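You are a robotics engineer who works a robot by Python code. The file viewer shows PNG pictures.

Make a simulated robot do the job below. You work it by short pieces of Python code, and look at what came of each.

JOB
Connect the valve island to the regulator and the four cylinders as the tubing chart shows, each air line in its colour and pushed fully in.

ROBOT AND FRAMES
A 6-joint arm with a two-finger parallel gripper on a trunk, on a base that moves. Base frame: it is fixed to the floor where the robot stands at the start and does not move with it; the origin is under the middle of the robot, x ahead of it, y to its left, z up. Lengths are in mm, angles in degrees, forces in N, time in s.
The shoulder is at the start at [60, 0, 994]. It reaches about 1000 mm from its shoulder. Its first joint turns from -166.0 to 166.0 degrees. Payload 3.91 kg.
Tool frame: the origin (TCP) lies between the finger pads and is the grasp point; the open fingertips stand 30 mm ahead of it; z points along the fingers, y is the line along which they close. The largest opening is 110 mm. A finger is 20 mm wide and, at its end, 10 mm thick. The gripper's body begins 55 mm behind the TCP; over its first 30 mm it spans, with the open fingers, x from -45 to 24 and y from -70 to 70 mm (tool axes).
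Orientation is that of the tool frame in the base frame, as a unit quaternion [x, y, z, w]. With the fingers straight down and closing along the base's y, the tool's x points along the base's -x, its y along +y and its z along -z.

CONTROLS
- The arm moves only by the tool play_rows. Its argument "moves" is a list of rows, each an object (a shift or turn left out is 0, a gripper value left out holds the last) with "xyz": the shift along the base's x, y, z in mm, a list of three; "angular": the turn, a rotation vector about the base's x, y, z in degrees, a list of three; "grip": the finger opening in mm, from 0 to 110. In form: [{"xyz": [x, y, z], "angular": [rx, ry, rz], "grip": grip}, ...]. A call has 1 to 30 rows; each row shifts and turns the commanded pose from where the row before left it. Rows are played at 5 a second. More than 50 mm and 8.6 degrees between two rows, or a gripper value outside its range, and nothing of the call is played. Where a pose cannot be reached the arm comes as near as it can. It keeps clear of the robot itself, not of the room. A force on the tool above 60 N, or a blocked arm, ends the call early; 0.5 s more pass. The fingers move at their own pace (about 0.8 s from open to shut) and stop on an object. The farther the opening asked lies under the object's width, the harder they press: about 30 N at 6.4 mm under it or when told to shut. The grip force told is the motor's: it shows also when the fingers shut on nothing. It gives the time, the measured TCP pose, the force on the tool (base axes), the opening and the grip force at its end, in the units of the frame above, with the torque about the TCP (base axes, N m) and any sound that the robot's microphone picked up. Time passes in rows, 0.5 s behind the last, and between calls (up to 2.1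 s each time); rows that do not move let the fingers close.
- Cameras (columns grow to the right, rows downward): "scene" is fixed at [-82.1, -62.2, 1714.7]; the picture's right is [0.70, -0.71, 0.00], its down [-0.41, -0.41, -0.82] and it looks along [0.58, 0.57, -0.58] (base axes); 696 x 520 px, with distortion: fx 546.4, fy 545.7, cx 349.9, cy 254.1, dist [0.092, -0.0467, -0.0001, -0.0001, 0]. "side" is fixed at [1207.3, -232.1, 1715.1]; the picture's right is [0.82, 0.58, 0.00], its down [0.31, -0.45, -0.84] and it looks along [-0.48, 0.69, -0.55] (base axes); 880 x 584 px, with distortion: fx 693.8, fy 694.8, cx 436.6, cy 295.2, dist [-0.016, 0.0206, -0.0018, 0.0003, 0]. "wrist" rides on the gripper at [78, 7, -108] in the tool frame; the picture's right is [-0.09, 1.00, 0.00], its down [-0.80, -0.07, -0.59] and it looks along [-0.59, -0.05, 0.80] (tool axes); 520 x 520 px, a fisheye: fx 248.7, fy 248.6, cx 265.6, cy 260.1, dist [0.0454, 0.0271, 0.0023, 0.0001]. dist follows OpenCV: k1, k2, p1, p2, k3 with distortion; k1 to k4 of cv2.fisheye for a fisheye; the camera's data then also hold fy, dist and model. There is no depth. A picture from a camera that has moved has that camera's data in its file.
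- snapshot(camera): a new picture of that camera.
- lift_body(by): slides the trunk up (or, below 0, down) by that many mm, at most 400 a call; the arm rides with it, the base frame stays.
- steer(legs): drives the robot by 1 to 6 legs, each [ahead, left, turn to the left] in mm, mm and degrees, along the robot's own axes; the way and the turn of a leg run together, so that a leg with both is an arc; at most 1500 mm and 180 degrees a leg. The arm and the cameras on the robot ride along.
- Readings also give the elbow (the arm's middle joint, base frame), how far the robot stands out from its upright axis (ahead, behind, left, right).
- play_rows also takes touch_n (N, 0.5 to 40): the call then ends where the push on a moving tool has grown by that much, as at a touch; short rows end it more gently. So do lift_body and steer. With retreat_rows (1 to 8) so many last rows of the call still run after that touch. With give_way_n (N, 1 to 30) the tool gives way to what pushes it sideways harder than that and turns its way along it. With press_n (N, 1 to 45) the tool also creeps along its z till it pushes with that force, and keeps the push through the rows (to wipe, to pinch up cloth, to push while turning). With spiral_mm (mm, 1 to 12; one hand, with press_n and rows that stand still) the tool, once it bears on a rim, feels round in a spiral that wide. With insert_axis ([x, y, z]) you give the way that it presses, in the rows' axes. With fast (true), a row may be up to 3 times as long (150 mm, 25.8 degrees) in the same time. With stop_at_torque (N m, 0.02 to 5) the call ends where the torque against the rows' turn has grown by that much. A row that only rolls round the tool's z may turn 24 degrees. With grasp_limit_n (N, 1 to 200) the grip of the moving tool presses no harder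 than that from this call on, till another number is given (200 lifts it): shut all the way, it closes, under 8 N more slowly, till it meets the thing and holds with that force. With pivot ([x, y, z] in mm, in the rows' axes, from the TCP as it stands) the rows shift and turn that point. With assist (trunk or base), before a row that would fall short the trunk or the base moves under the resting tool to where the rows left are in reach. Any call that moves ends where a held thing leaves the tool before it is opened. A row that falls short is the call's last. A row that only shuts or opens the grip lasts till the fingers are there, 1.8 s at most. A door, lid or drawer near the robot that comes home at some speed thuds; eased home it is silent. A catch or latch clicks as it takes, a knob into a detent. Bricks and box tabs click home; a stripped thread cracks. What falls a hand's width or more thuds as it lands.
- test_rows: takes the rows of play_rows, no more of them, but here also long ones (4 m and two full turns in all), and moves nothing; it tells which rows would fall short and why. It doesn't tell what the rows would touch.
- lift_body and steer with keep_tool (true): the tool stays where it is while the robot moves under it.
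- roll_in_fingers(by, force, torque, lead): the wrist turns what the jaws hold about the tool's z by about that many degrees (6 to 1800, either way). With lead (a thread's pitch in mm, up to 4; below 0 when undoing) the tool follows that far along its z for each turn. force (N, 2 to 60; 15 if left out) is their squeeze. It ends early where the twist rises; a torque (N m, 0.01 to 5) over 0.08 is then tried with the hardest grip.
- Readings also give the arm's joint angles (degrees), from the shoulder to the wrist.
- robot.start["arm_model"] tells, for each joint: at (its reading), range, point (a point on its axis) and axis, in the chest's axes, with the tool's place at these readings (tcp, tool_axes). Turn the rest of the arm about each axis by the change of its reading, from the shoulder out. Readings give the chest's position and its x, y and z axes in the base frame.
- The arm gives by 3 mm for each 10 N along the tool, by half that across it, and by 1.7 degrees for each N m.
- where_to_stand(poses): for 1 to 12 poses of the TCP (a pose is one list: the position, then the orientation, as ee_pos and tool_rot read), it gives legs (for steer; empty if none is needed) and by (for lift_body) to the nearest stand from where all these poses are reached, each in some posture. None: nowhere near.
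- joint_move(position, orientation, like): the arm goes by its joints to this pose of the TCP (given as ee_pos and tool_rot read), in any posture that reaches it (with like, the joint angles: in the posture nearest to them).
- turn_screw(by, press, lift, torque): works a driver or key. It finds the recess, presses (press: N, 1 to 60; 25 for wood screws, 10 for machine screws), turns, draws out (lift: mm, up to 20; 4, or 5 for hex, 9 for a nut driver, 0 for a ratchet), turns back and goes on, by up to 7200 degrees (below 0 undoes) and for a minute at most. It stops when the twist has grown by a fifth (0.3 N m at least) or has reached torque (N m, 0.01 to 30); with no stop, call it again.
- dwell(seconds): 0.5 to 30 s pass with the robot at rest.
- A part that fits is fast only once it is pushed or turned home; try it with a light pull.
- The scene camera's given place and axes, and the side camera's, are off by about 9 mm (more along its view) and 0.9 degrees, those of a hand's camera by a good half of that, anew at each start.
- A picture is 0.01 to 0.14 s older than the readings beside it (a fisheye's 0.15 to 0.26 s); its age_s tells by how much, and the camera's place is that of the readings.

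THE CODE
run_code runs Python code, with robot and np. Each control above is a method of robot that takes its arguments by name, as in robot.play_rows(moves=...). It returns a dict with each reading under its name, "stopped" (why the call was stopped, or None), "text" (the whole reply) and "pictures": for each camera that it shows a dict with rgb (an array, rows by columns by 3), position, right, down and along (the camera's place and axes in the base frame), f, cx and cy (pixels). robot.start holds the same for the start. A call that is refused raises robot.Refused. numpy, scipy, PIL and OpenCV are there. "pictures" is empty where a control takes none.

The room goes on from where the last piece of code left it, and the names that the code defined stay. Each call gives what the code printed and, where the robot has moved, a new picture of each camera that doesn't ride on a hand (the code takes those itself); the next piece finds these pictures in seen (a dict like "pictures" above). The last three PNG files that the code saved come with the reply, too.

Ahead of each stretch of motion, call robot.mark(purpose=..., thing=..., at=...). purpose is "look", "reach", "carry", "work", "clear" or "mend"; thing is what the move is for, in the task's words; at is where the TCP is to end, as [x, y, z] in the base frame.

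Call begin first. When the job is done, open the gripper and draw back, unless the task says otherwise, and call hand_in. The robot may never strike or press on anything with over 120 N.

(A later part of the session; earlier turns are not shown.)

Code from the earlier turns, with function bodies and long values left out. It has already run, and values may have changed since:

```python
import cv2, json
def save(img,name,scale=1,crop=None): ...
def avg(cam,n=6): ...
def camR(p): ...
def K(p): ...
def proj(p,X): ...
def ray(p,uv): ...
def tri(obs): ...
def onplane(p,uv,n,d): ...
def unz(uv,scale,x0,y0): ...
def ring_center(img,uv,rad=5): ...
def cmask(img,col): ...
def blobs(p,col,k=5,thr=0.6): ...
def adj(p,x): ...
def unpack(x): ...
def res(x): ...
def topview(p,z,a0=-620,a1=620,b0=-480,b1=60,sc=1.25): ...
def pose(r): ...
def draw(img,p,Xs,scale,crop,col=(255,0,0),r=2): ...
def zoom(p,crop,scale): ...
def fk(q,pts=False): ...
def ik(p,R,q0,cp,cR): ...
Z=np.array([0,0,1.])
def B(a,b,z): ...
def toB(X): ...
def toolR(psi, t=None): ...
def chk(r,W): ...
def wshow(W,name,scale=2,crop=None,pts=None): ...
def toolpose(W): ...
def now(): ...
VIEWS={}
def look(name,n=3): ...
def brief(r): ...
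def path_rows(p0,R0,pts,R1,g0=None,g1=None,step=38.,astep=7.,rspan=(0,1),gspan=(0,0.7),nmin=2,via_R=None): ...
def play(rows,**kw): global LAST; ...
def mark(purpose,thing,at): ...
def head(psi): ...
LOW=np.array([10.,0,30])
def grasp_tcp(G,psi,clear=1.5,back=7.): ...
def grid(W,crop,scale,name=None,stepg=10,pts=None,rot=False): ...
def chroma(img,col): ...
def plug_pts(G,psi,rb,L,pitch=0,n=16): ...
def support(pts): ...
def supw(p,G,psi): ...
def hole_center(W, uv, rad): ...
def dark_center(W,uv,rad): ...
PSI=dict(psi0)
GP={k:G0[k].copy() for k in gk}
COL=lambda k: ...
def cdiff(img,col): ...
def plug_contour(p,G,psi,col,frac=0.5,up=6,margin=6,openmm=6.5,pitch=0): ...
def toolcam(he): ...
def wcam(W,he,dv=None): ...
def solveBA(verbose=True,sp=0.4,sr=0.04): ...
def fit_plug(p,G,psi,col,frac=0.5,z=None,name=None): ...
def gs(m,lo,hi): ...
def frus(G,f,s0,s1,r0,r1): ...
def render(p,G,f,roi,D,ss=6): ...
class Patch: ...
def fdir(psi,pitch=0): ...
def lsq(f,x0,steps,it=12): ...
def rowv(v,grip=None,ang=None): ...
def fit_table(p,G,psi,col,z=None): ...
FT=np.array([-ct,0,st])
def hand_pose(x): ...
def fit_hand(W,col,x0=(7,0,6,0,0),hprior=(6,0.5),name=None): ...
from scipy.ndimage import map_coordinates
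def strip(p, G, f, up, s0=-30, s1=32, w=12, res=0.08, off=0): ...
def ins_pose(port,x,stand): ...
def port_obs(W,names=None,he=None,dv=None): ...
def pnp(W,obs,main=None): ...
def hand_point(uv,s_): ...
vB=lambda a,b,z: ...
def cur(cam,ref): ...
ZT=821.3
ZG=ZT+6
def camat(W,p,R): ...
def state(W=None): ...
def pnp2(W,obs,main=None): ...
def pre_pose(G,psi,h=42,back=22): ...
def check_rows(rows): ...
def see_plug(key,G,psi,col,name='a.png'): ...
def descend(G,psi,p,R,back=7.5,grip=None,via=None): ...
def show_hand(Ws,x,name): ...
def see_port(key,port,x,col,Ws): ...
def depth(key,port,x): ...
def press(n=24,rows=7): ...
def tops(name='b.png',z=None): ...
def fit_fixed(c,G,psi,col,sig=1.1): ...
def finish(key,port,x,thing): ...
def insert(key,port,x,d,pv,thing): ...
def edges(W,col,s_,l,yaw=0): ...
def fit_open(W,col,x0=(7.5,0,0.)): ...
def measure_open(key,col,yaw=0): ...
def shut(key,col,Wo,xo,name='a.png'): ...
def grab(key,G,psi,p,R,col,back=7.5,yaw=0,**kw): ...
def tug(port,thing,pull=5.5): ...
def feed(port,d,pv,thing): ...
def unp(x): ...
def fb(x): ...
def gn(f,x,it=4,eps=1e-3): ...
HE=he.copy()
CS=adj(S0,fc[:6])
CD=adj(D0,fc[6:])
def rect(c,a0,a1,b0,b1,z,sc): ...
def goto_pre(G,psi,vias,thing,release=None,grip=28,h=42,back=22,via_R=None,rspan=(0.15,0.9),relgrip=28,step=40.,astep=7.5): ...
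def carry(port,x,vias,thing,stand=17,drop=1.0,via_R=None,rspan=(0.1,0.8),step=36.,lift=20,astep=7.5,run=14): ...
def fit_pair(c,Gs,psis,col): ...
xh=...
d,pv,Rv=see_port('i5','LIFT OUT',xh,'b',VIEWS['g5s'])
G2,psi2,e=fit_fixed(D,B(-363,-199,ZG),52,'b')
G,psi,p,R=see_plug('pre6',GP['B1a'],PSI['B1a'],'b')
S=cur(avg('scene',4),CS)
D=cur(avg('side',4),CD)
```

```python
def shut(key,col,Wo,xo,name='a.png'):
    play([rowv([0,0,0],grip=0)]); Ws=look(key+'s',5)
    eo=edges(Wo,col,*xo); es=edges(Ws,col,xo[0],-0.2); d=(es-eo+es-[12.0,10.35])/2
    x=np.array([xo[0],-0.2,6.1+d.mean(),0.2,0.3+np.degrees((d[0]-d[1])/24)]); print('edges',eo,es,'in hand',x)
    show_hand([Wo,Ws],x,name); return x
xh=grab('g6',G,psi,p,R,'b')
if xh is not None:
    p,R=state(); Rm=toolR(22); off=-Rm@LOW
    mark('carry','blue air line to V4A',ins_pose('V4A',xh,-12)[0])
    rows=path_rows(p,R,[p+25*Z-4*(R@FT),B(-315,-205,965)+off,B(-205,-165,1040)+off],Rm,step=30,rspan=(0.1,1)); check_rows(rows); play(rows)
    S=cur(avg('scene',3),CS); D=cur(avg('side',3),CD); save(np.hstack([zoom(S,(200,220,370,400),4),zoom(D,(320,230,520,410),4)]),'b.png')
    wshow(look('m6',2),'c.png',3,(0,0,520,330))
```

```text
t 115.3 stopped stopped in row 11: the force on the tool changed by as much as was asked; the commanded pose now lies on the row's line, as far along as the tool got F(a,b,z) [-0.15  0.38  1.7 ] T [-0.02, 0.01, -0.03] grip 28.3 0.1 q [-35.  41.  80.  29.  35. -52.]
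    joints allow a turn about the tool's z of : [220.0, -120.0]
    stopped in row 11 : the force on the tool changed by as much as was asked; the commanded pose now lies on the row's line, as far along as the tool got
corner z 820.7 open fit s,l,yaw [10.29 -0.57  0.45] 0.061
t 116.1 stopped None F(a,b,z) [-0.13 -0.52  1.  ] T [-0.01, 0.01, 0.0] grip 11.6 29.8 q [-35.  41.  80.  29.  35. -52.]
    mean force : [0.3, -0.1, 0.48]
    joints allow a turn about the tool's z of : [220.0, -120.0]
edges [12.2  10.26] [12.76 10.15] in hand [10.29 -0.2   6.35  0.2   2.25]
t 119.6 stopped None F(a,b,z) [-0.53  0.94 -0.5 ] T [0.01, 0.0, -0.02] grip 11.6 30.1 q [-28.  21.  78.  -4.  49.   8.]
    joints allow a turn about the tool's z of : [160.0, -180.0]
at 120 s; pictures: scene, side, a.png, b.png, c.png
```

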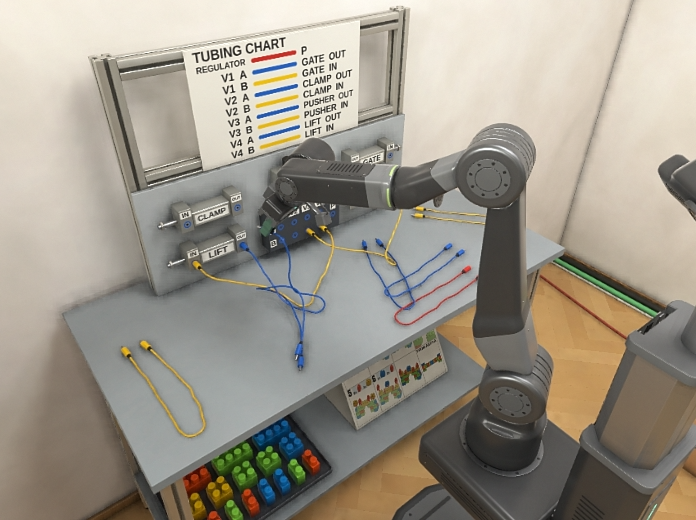

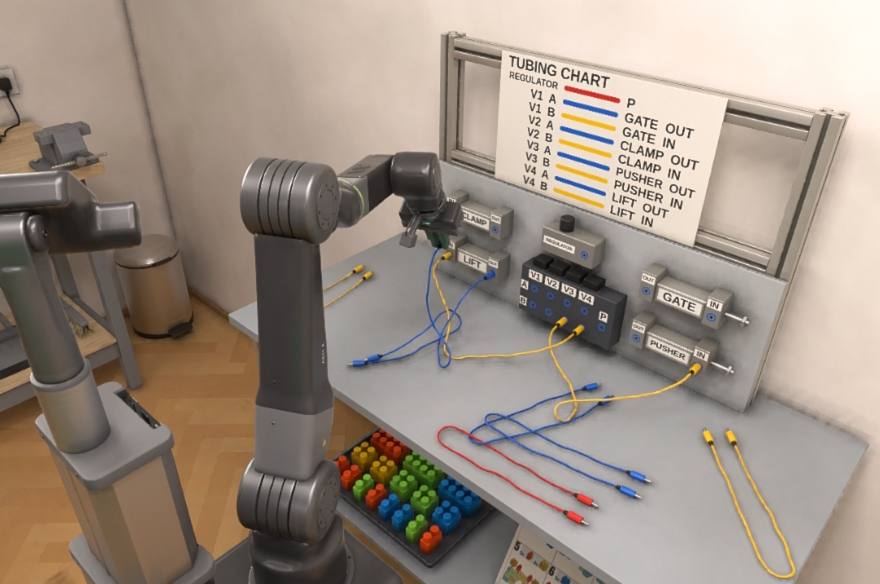

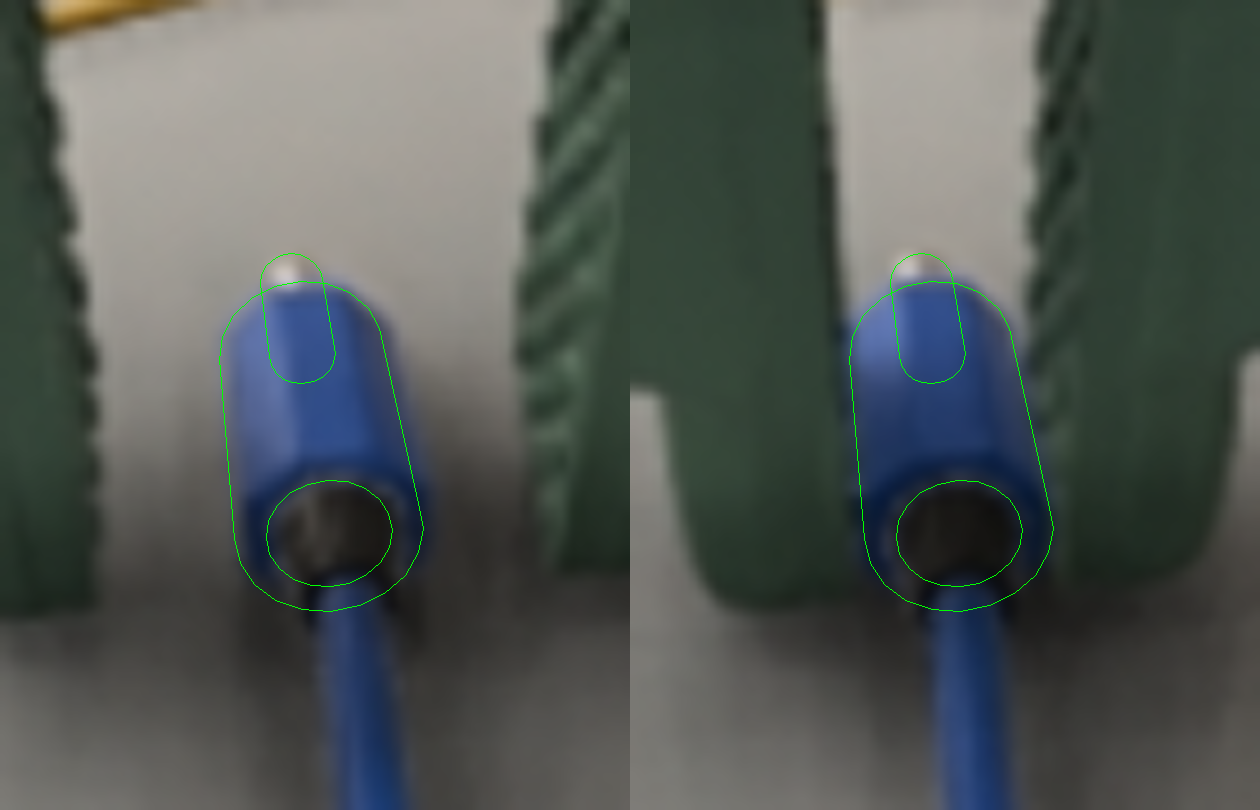

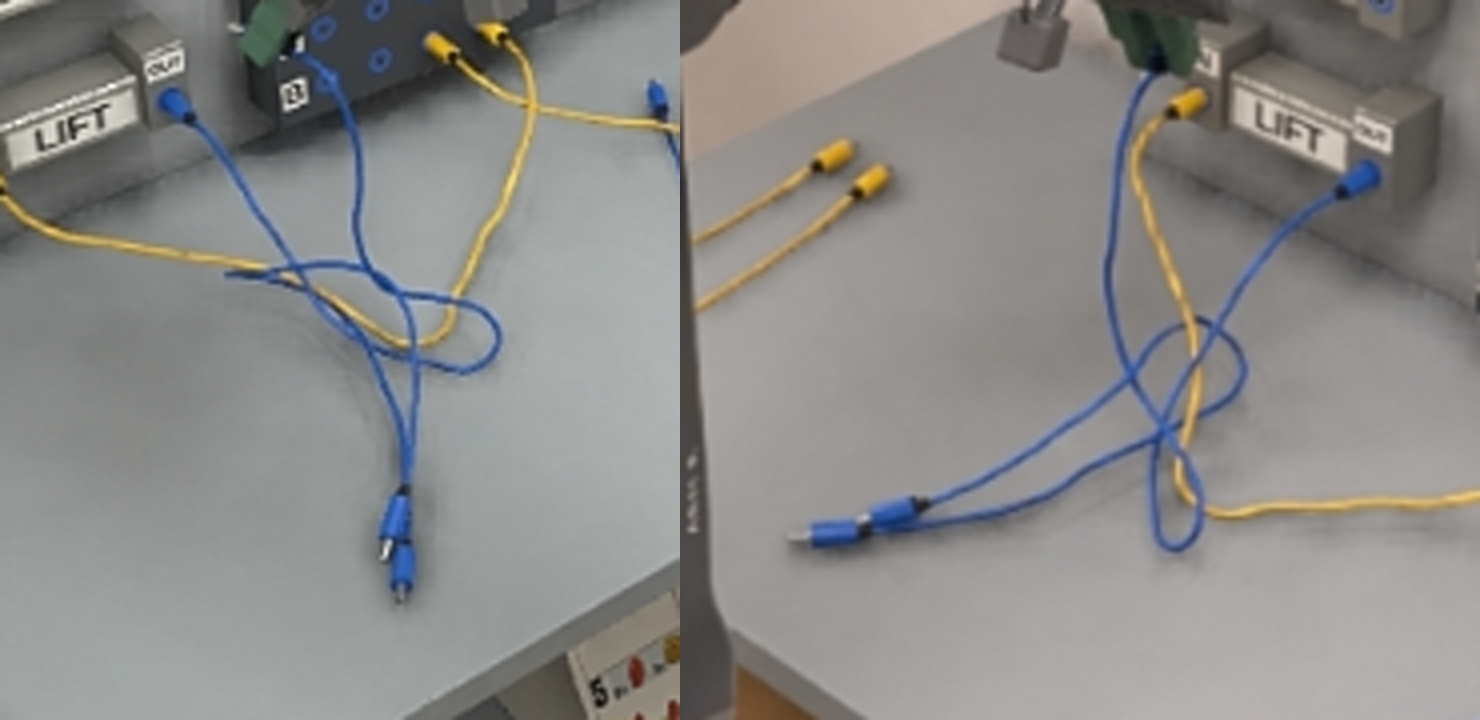

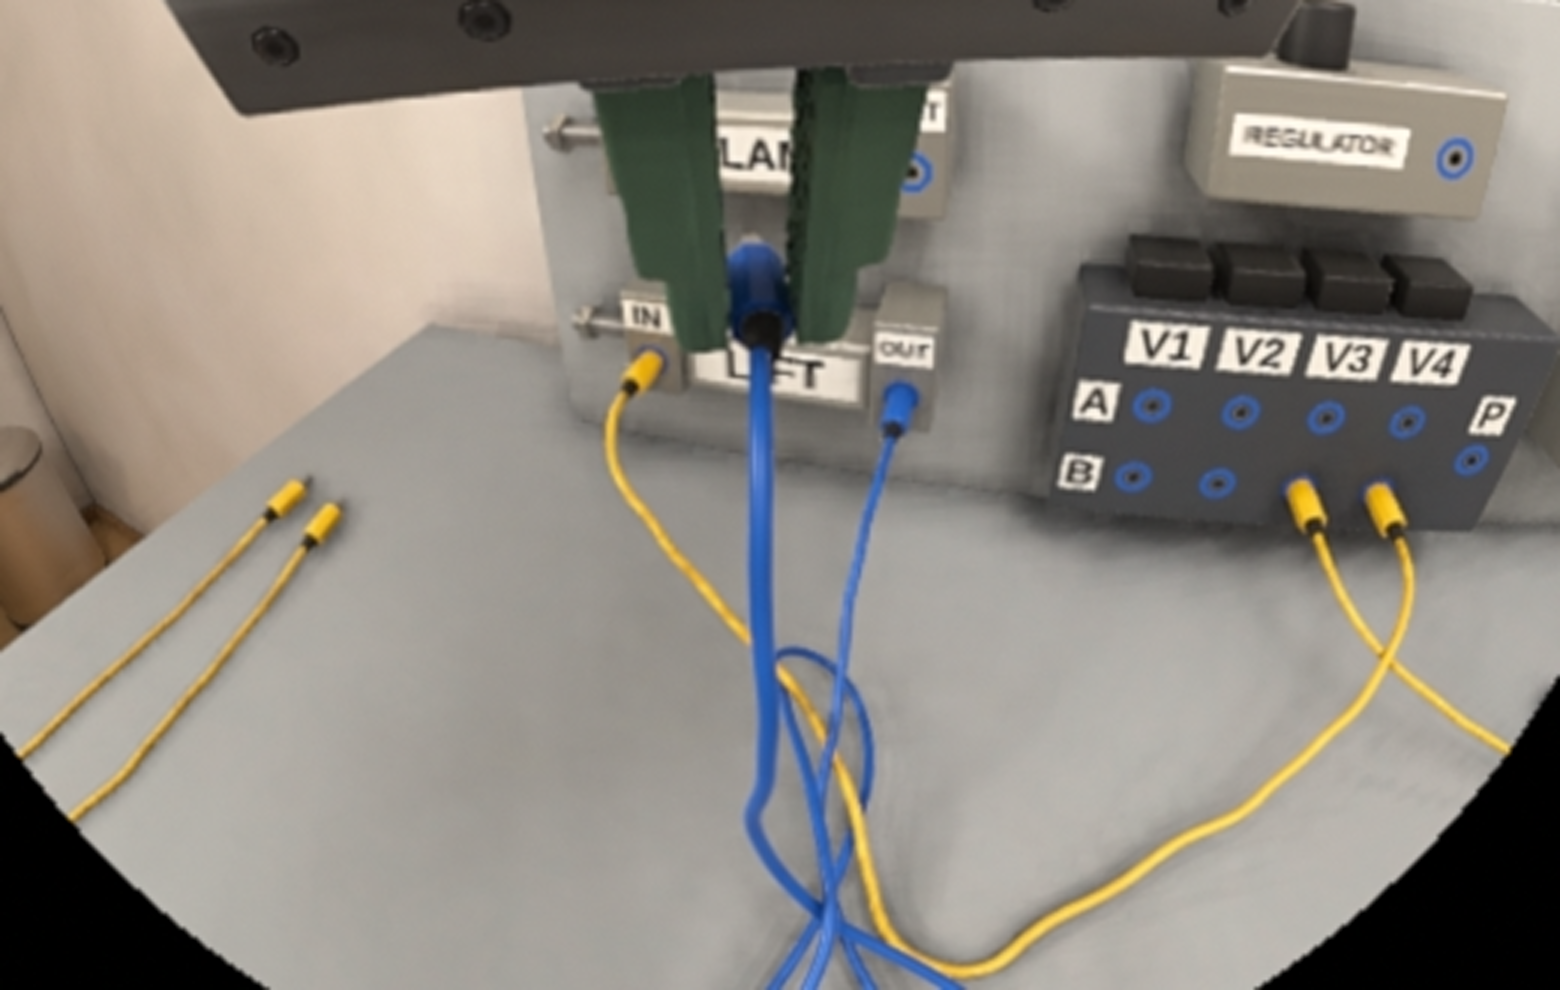

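```python
carry('V4A',xh,[(-70,-135,1020),(30,-90,945)],'blue air line',step=32,lift=0,rspan=(0,0.7))
d,pv,Rv=see_port('i6','V4A',xh,'b',VIEWS['g6s']); S,D=tops('c.png')
```

```text
t 122.9 stopped None F(a,b,z) [0.21 0.73 0.1 ] T [0.01, 0.01, 0.0] grip 11.6 30.1 q [-1. 38. 72. -1. 40.  2.]
    mean force : [0.12, 0.07, -0.3]
    joints allow a turn about the tool's z of : [170.0, -170.0]
pnp [ 0.26 -0.2   1.02  0.06 -0.03 -0.06] {'GATE IN': [-0.2, 0.1], 'PUSHER OUT': [0.1, 0.3], 'P': [0.0, 0.3], 'V1A': [0.0, -0.0], 'V2A': [0.0, 0.1], 'V3A': [0.1, 0.0], 'V4A': [-0.0, -0.1], 'V1B': [-0.0, 0.1], 'V2B': [0.1, 0.2]} 
tip to hole [-0.59 17.99  0.81] axis yaw,pitch [ 0.06 -0.06] edges then/now [12.76 10.15] [13.63  9.95]
at 123 s; pictures: scene, side, a.png, b.png, c.png
```

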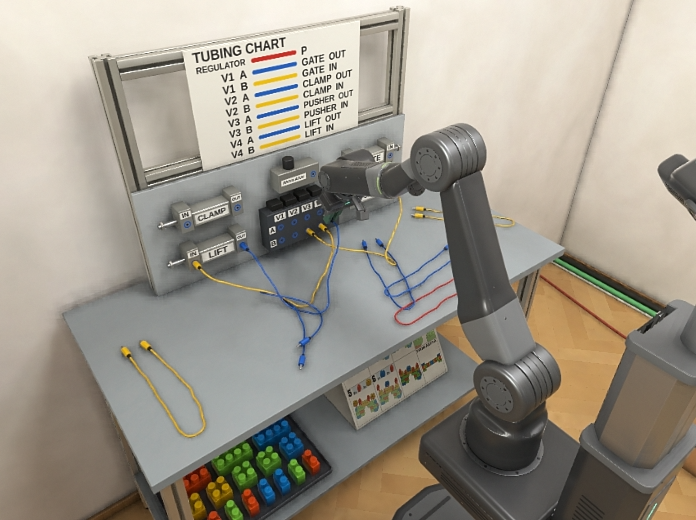

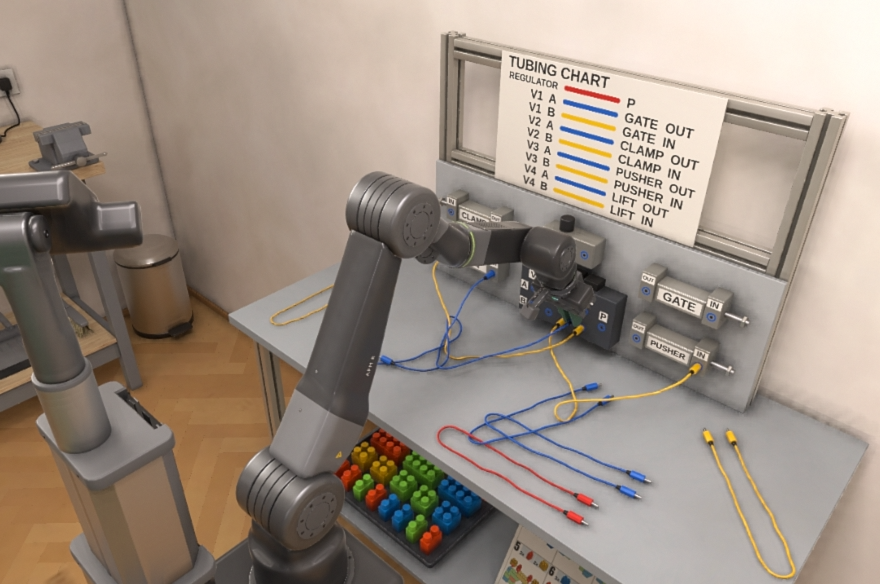

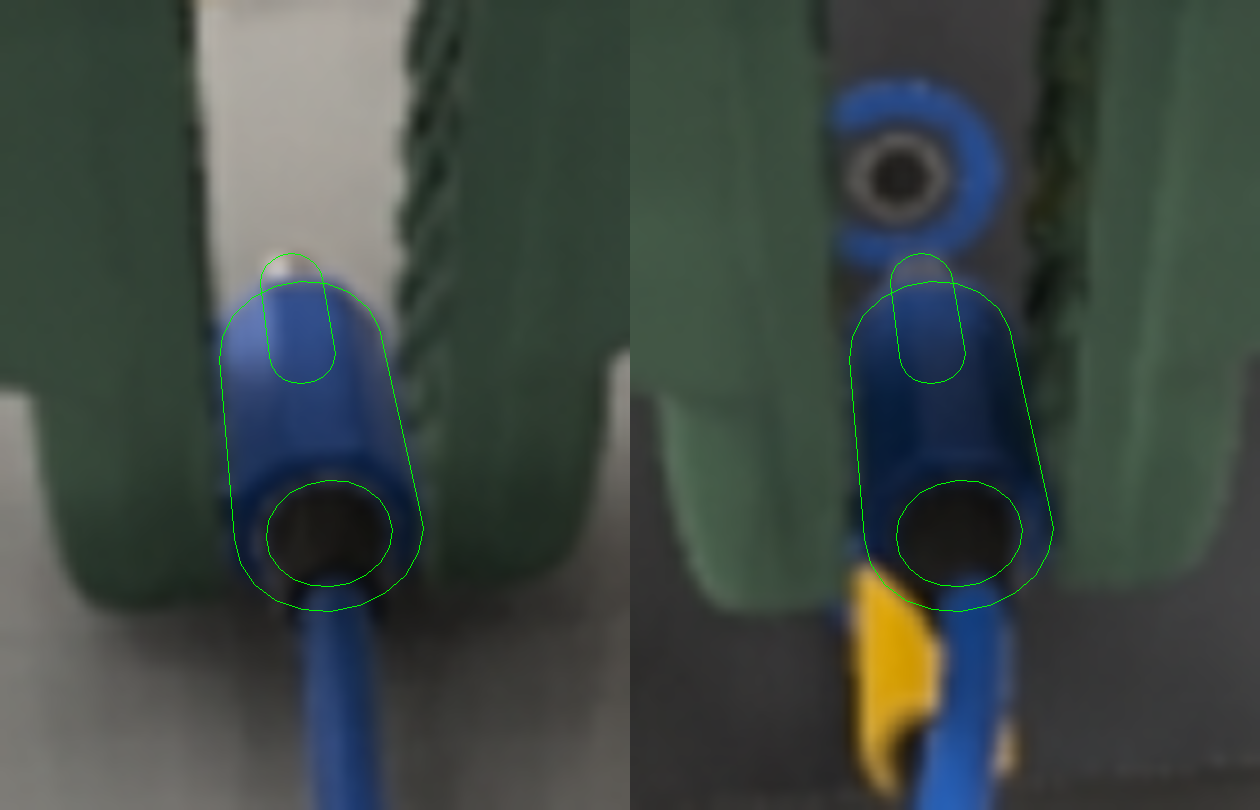

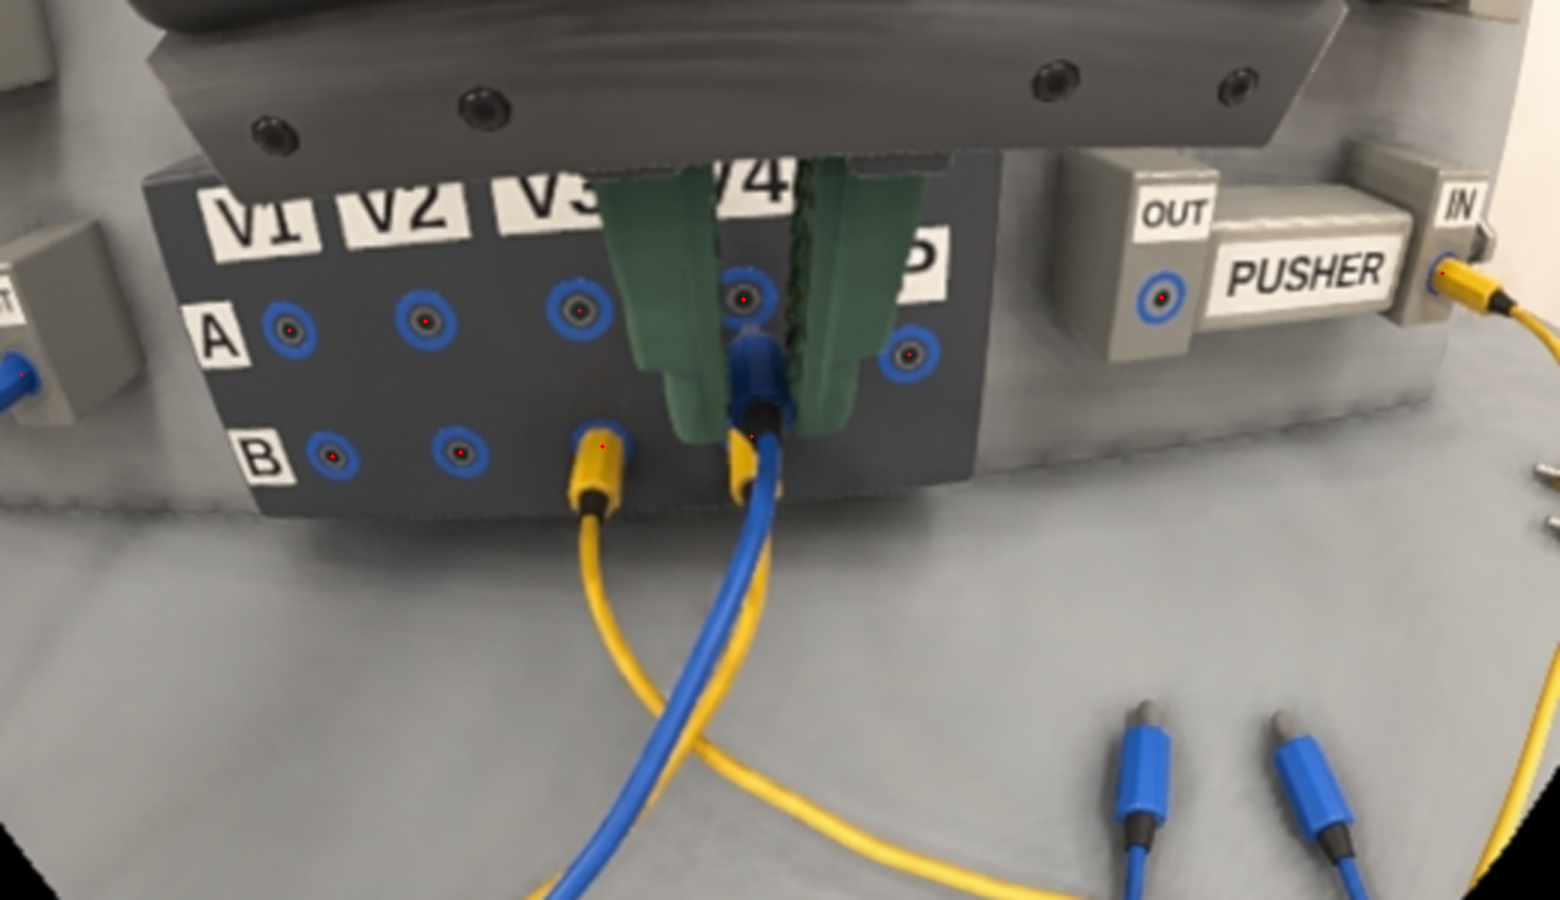

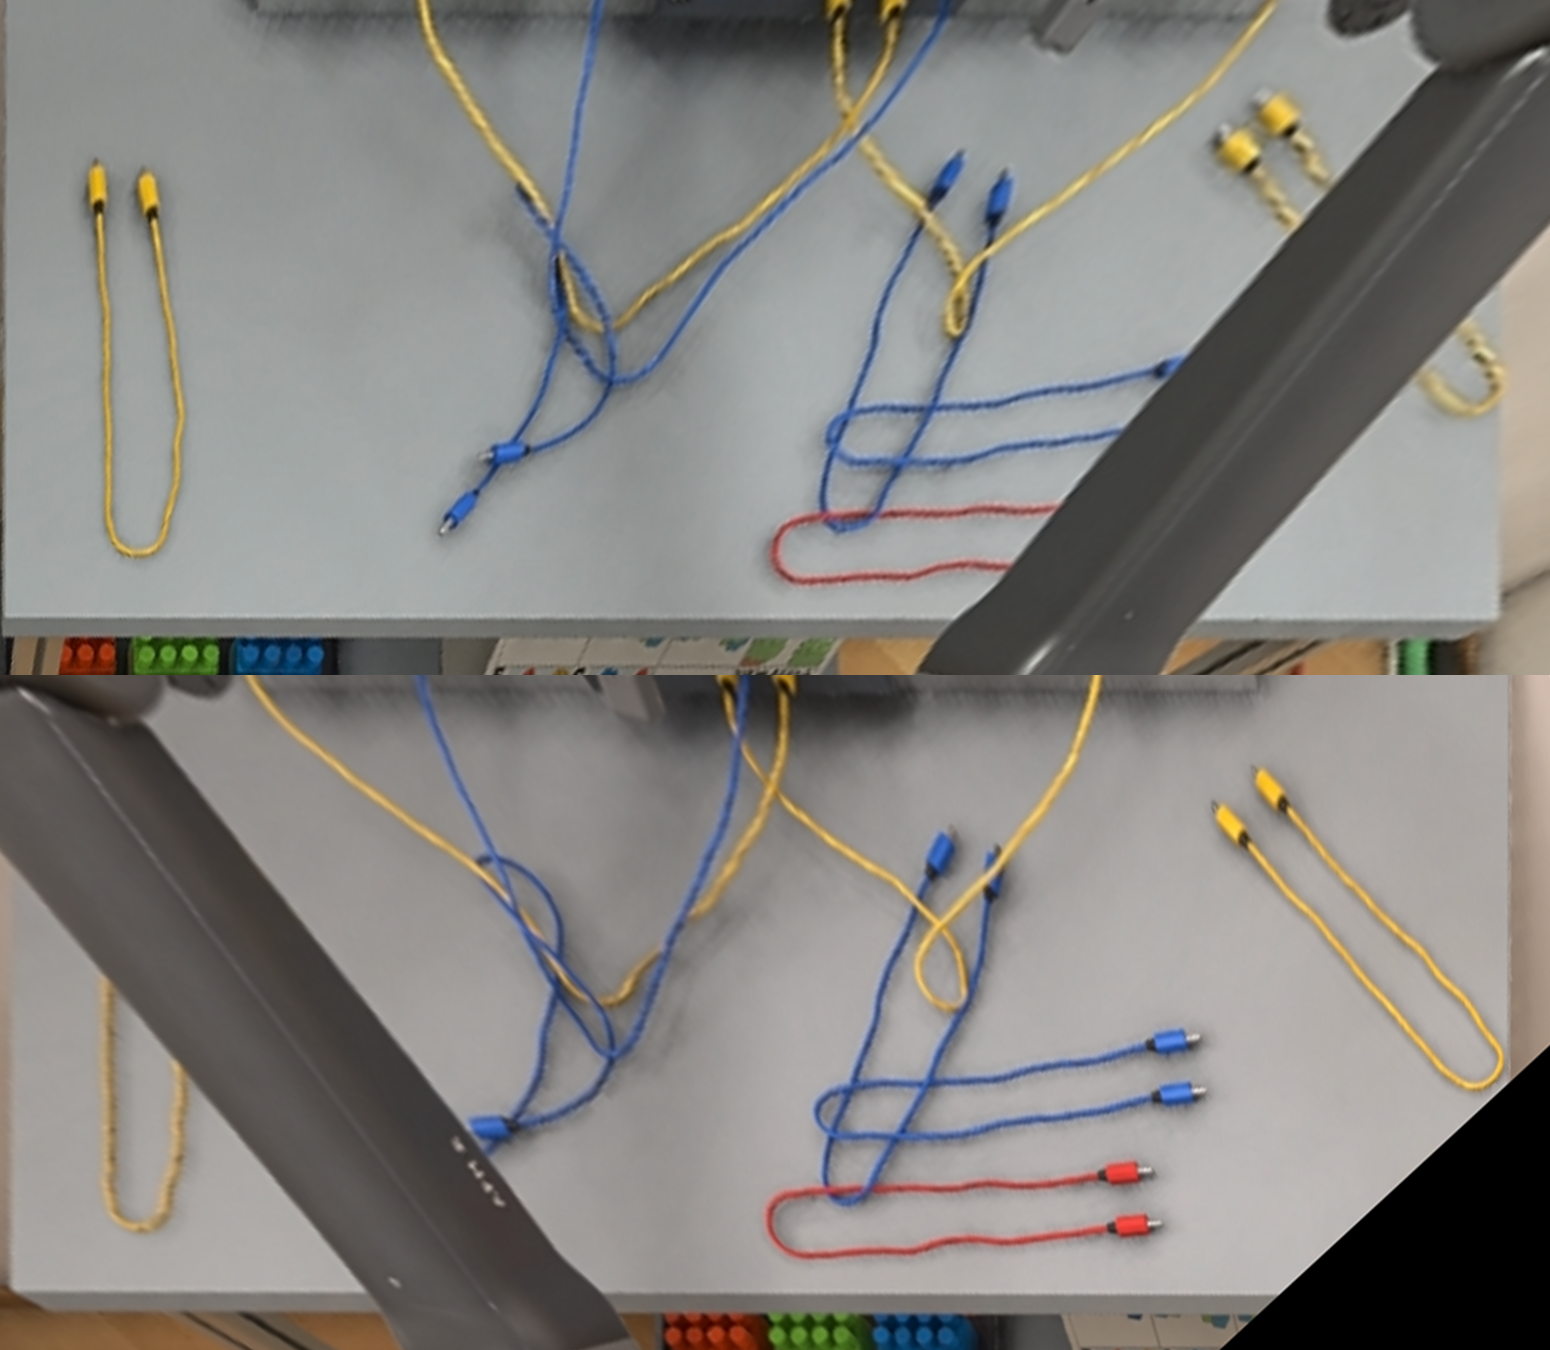

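```python
print(insert('i6','V4A',xh,d,pv,'blue air line'))
S,D=tops('b.png'); save(np.hstack([zoom(S,(235,260,355,390),6),zoom(D,(360,280,480,410),6)]),'c.png')
```

```text
t 125.4 stopped stopped in row 10: the force on the tool changed by as much as was asked; the commanded pose now lies on the row's line, as far along as the tool got F(a,b,z) [-1.8  -0.13  1.9 ] T [0.07, 0.03, 0.0] grip 11.6 29.7 q [-1. 41. 67. -1. 42.  2.]
    joints allow a turn about the tool's z of : [170.0, -170.0]
    stopped in row 10 : the force on the tool changed by as much as was asked; the commanded pose now lies on the row's line, as far along as the tool got
   tip vs hole [ 0.12  6.5  -0.19] ['PUSHER OUT', 'P', 'V1A', 'V2A', 'V3A', 'V1B', 'V2B']
t 126.9 stopped None F(a,b,z) [ -3.41 -22.43   3.7 ] T [-0.41, 0.16, 0.1] grip 11.6 30.3 q [-1. 43. 64. -1. 45.  2.]
    mean force : [-3.71, -12.35, 2.86]
    joints allow a turn about the tool's z of : [170.0, -170.0]
    heard : snap
   tip vs hole [ 0.08 12.18 -0.26] ['PUSHER OUT', 'P', 'V1A', 'V2A', 'V3A', 'V1B', 'V2B']
t 128.0 stopped None F(a,b,z) [-4.1   5.11  2.9 ] T [0.17, 0.07, 0.1] grip 11.6 30.0 q [-1. 42. 66. -1. 43.  2.]
    mean force : [-2.98, 4.54, 2.37]
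    joints allow a turn about the tool's z of : [170.0, -170.0]
   tip vs hole [ 0.01 12.   -0.05] ['PUSHER OUT', 'P', 'V1A', 'V2A', 'V3A', 'V1B', 'V2B']
True
at 128 s; pictures: scene, side, a.png, b.png, c.png
```

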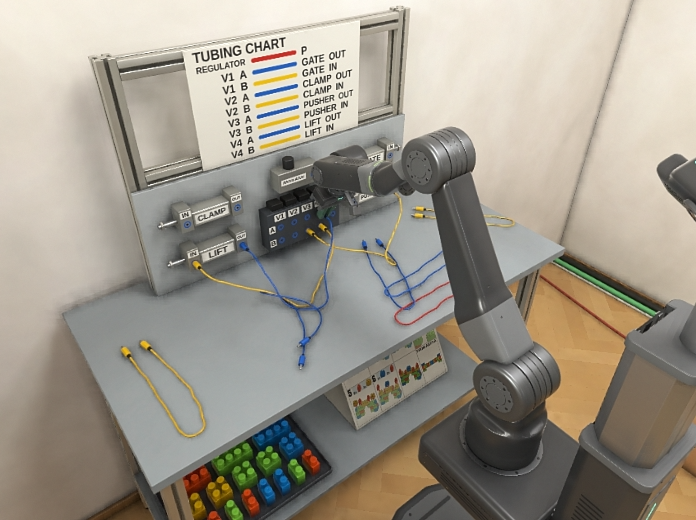

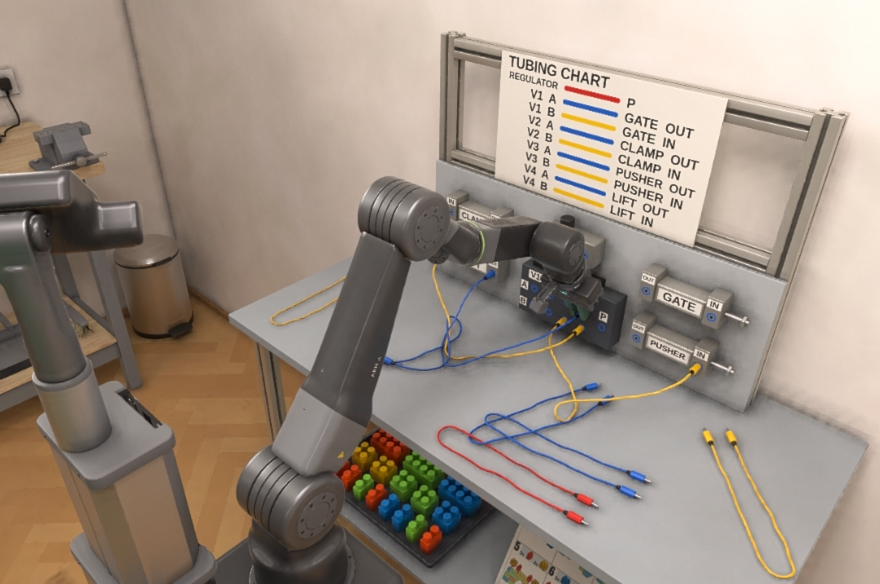

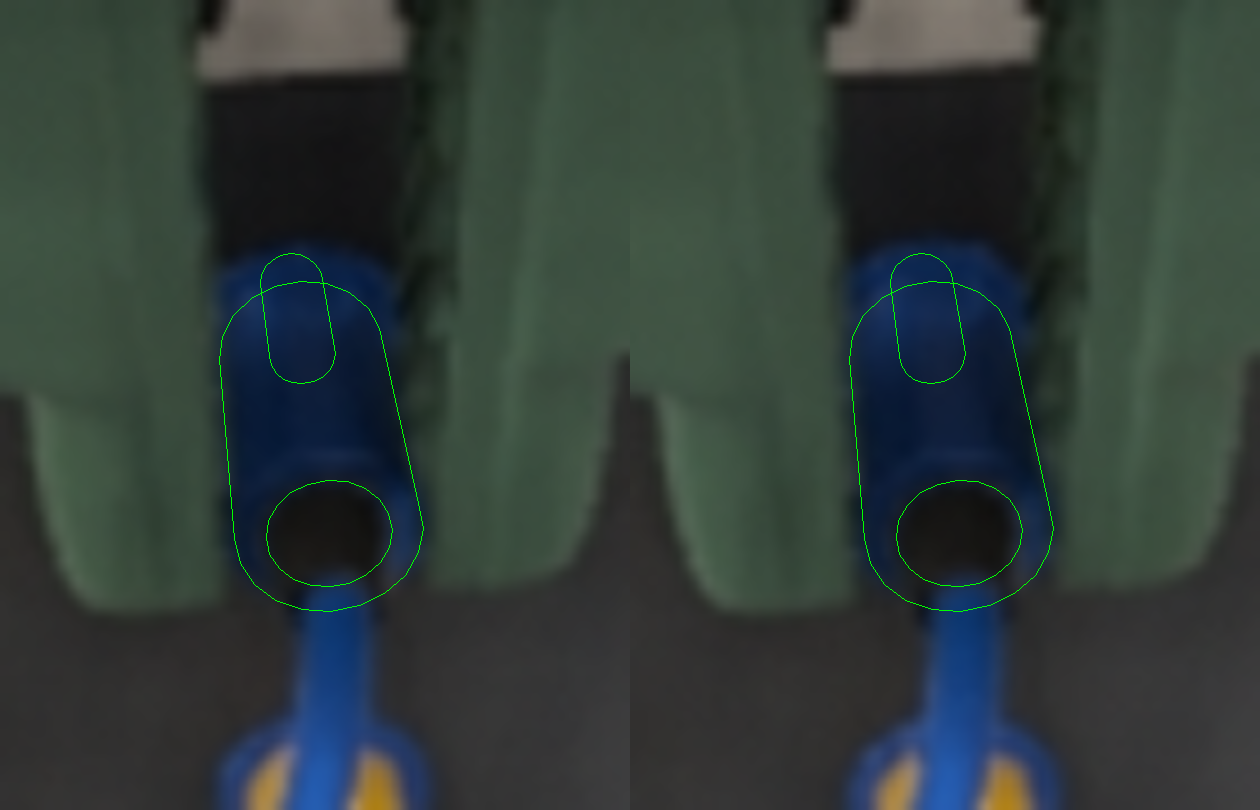

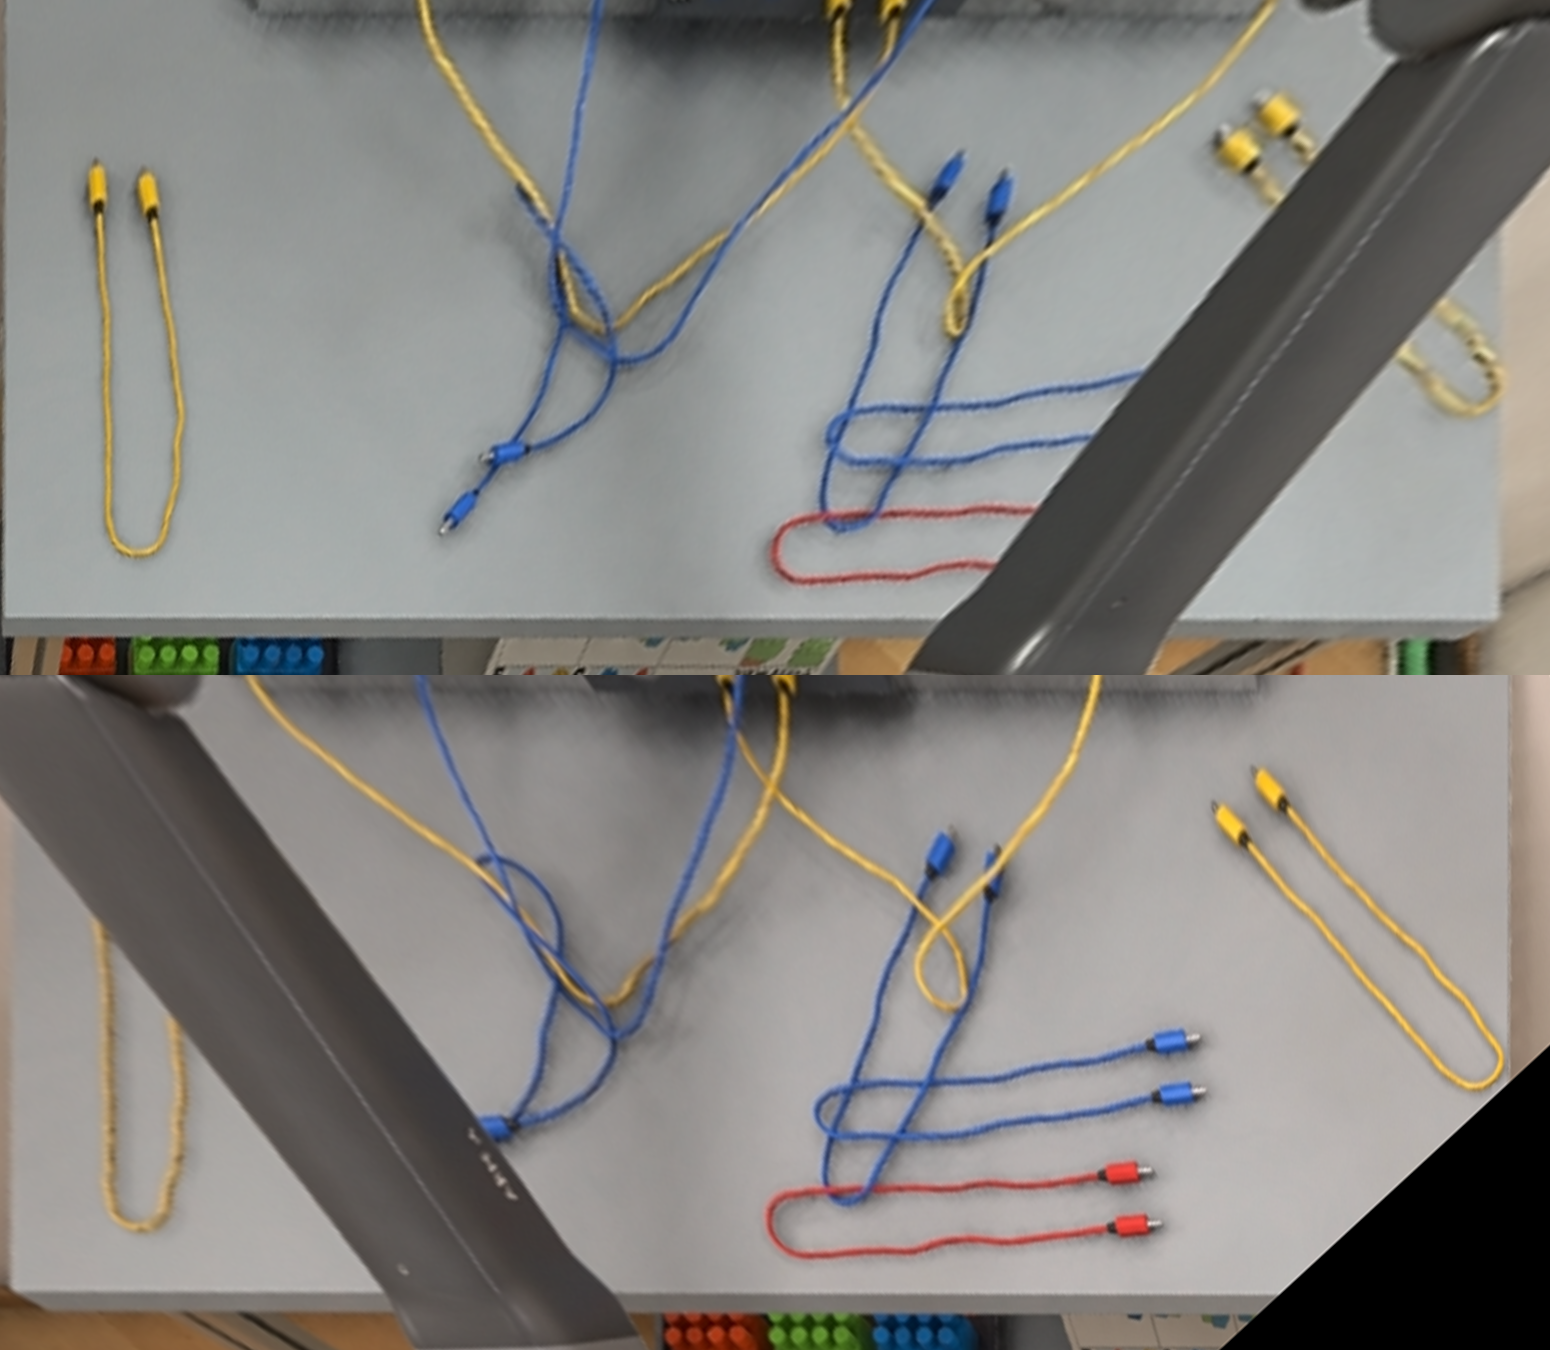

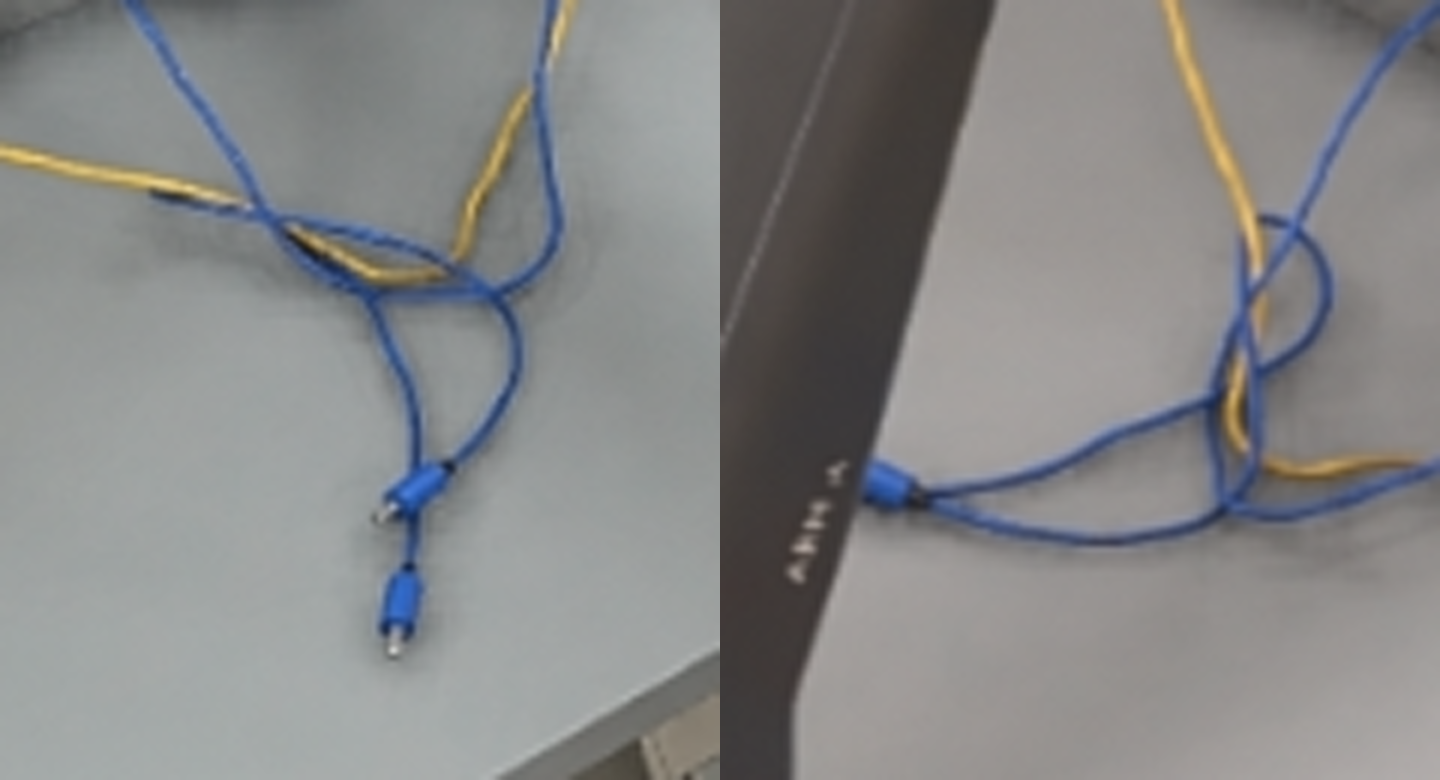

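```python
def skel_pts(c,col,box,thr=45):
    m=cv2.resize(cdiff(c['rgb'],col),None,fx=2,fy=2,interpolation=cv2.INTER_CUBIC); g=cv2.GaussianBlur(m,(0,0),1.5)
    from scipy.ndimage import maximum_filter
    r=((g==maximum_filter(g,size=(1,5)))|(g==maximum_filter(g,size=(5,1))))&(g>thr)
    yy,xx=np.nonzero(r); uv=np.c_[(xx+.5)/2-.5,(yy+.5)/2-.5]
    return uv[(uv[:,0]>box[0])&(uv[:,0]<box[2])&(uv[:,1]>box[1])&(uv[:,1]<box[3])]
def tube3d(c1,c2,col,box1,zmax=260,step=4):
    uv=skel_pts(c1,col,box1); m2=cv2.GaussianBlur(cdiff(c2['rgb'],col),(0,0),0.6); out=[]
    zs=np.arange(ZT,ZT+zmax,1.0)
    for q in uv[::step]:
        d=ray(c1,q)[0]; X=c1['position']+np.outer((zs-c1['position'][2])/d[2],d); u2=proj(c2,X)
        v=map_coordinates(m2,[u2[:,1],u2[:,0]],order=1); ok=toB(X)[:,1]<0
        for i in range(len(zs)):
            if ok[i] and v[i]>45 and v[i]==v[max(0,i-6):i+7].max(): out.append(toB(X[i])-[0,0,ZT])
    return np.array(out)
T=tube3d(D,S,'y',(545,340,700,425),zmax=110,step=10); T=T[np.argsort(T[:,0])]; print(T.round(0))
for k in('B3a','B3b'):
    G,psi,e=fit_fixed(S,GP[k],PSI[k],'b'); print(k,toB(G),psi,e)
    G,psi,e=fit_table(wcam(VIEWS['i6'],HE),G,psi,'b'); print(k,toB(G),psi,e); GP[k]=G; PSI[k]=psi
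```

```text
[[  15.  -65.   47.]
 [  18.  -68.   45.]
 [  24.  -88.   45.]
 [  25.  -48.   34.]
 [  27.  -84.   47.]
 [  30.  -80.   35.]
 [  32.  -72.   20.]
 [  35.  -67.    7.]
 [  42.  -88.   34.]
 [  52.  -97.   33.]
 [  65. -103.   28.]
 [  73. -106.   23.]
 [  78. -108.   22.]
 [  97. -118.   19.]
 [ 101. -118.   16.]
 [ 103. -117.   13.]
 [ 114. -129.   13.]
 [ 126. -140.   10.]
 [ 127. -193.   24.]
 [ 127. -204.   17.]
 [ 129. -207.   15.]
 [ 129. -185.   24.]
 [ 131. -163.   16.]
 [ 132. -206.  109.]
 [ 132. -162.   15.]
 [ 132. -209.   12.]
 [ 133. -177.   24.]
 [ 136. -210.    9.]
 [ 137. -135.    2.]
 [ 137. -193.   87.]
 [ 137. -174.   27.]
 [ 138. -172.   25.]
 [ 139. -209.    6.]
 [ 139. -190.   82.]
 [ 140. -187.   77.]
 [ 142. -181.   61.]
 [ 142. -207.    4.]
 [ 143. -177.   48.]
 [ 143. -173.   41.]
 [ 147. -163.    7.]
 [ 147. -163.   12.]
 [ 151. -164.   29.]
 [ 159. -160.   31.]
 [ 161. -158.   32.]
 [ 169. -152.   33.]
 [ 177. -148.   35.]
 [ 184. -142.   37.]
 [ 196. -134.   39.]
 [ 201. -133.   42.]
 [ 205. -128.   43.]
 [ 213. -122.   45.]
 [ 219. -119.   48.]
 [ 221. -120.   51.]
 [ 228. -114.   51.]
 [ 231. -114.   54.]
 [ 243. -195.  109.]
 [ 247. -105.   61.]
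 [ 247. -188.  108.]
 [ 247. -184.  107.]
 [ 248. -103.   62.]
 [ 252. -174.  103.]
 [ 252. -168.  101.]
 [ 262.  -90.   66.]
 [ 267.  -89.   70.]
 [ 268. -161.  109.]
 [ 269. -158.  109.]
 [ 271.  -84.   73.]
 [ 278.  -75.   77.]
 [ 279.  -71.   78.]
 [ 279. -137.  105.]
 [ 283.  -67.   81.]
 [ 294.  -43.   90.]
 [ 295.  -35.   92.]]
B3a [129.02 -88.68 827.3 ] -48.88603184364876 0.15783072693194553
B3a [132.35 -88.35 827.3 ] -28.723872508260488 0.02771202288504746
B3b [ 174.79 -104.34  827.3 ] -15.37766956966575 0.11215311766494333
B3b [ 173.92 -105.12  827.3 ] -10.45396182634219 0.02692634281295547
at 128 s; pictures: none, as the robot has not moved
```

```python
goto_pre(GP['B3b'],PSI['B3b'],[(115,-85,940)],'blue air line for PUSHER OUT',release='blue air line in V4 A',h=52,back=0,step=28,grip=24,relgrip=24)
G,psi,p,R=see_plug('pre7',GP['B3b'],PSI['B3b'],'b'); wshow(VIEWS['pre7'],'b.png',3,(0,0,520,330))
```

```text
t 129.7 stopped None F(a,b,z) [ 0.89  0.12 -0.5 ] T [0.03, -0.03, -0.01] grip 23.6 0.0 q [-1. 42. 66. -1. 42.  1.]
    mean force : [-0.17, 1.01, 0.4]
    joints allow a turn about the tool's z of : [170.0, -170.0]
t 132.4 stopped None F(a,b,z) [0.89 0.12 0.9 ] T [-0.01, 0.01, -0.02] grip 23.6 0.0 q [11. 36. 84. -0. 28.  0.]
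    joints allow a turn about the tool's z of : [170.0, -170.0]
ports ['P', 'V2A', 'V3A'] [ 0.19  0.39  0.2   0.   -0.02 -0.02] plug [ 175.56 -106.71  827.3 ] -1.4 err 0.201 moved [ 1.64 -1.59  0.  ]
at 132 s; pictures: scene, side, a.png, b.png
```

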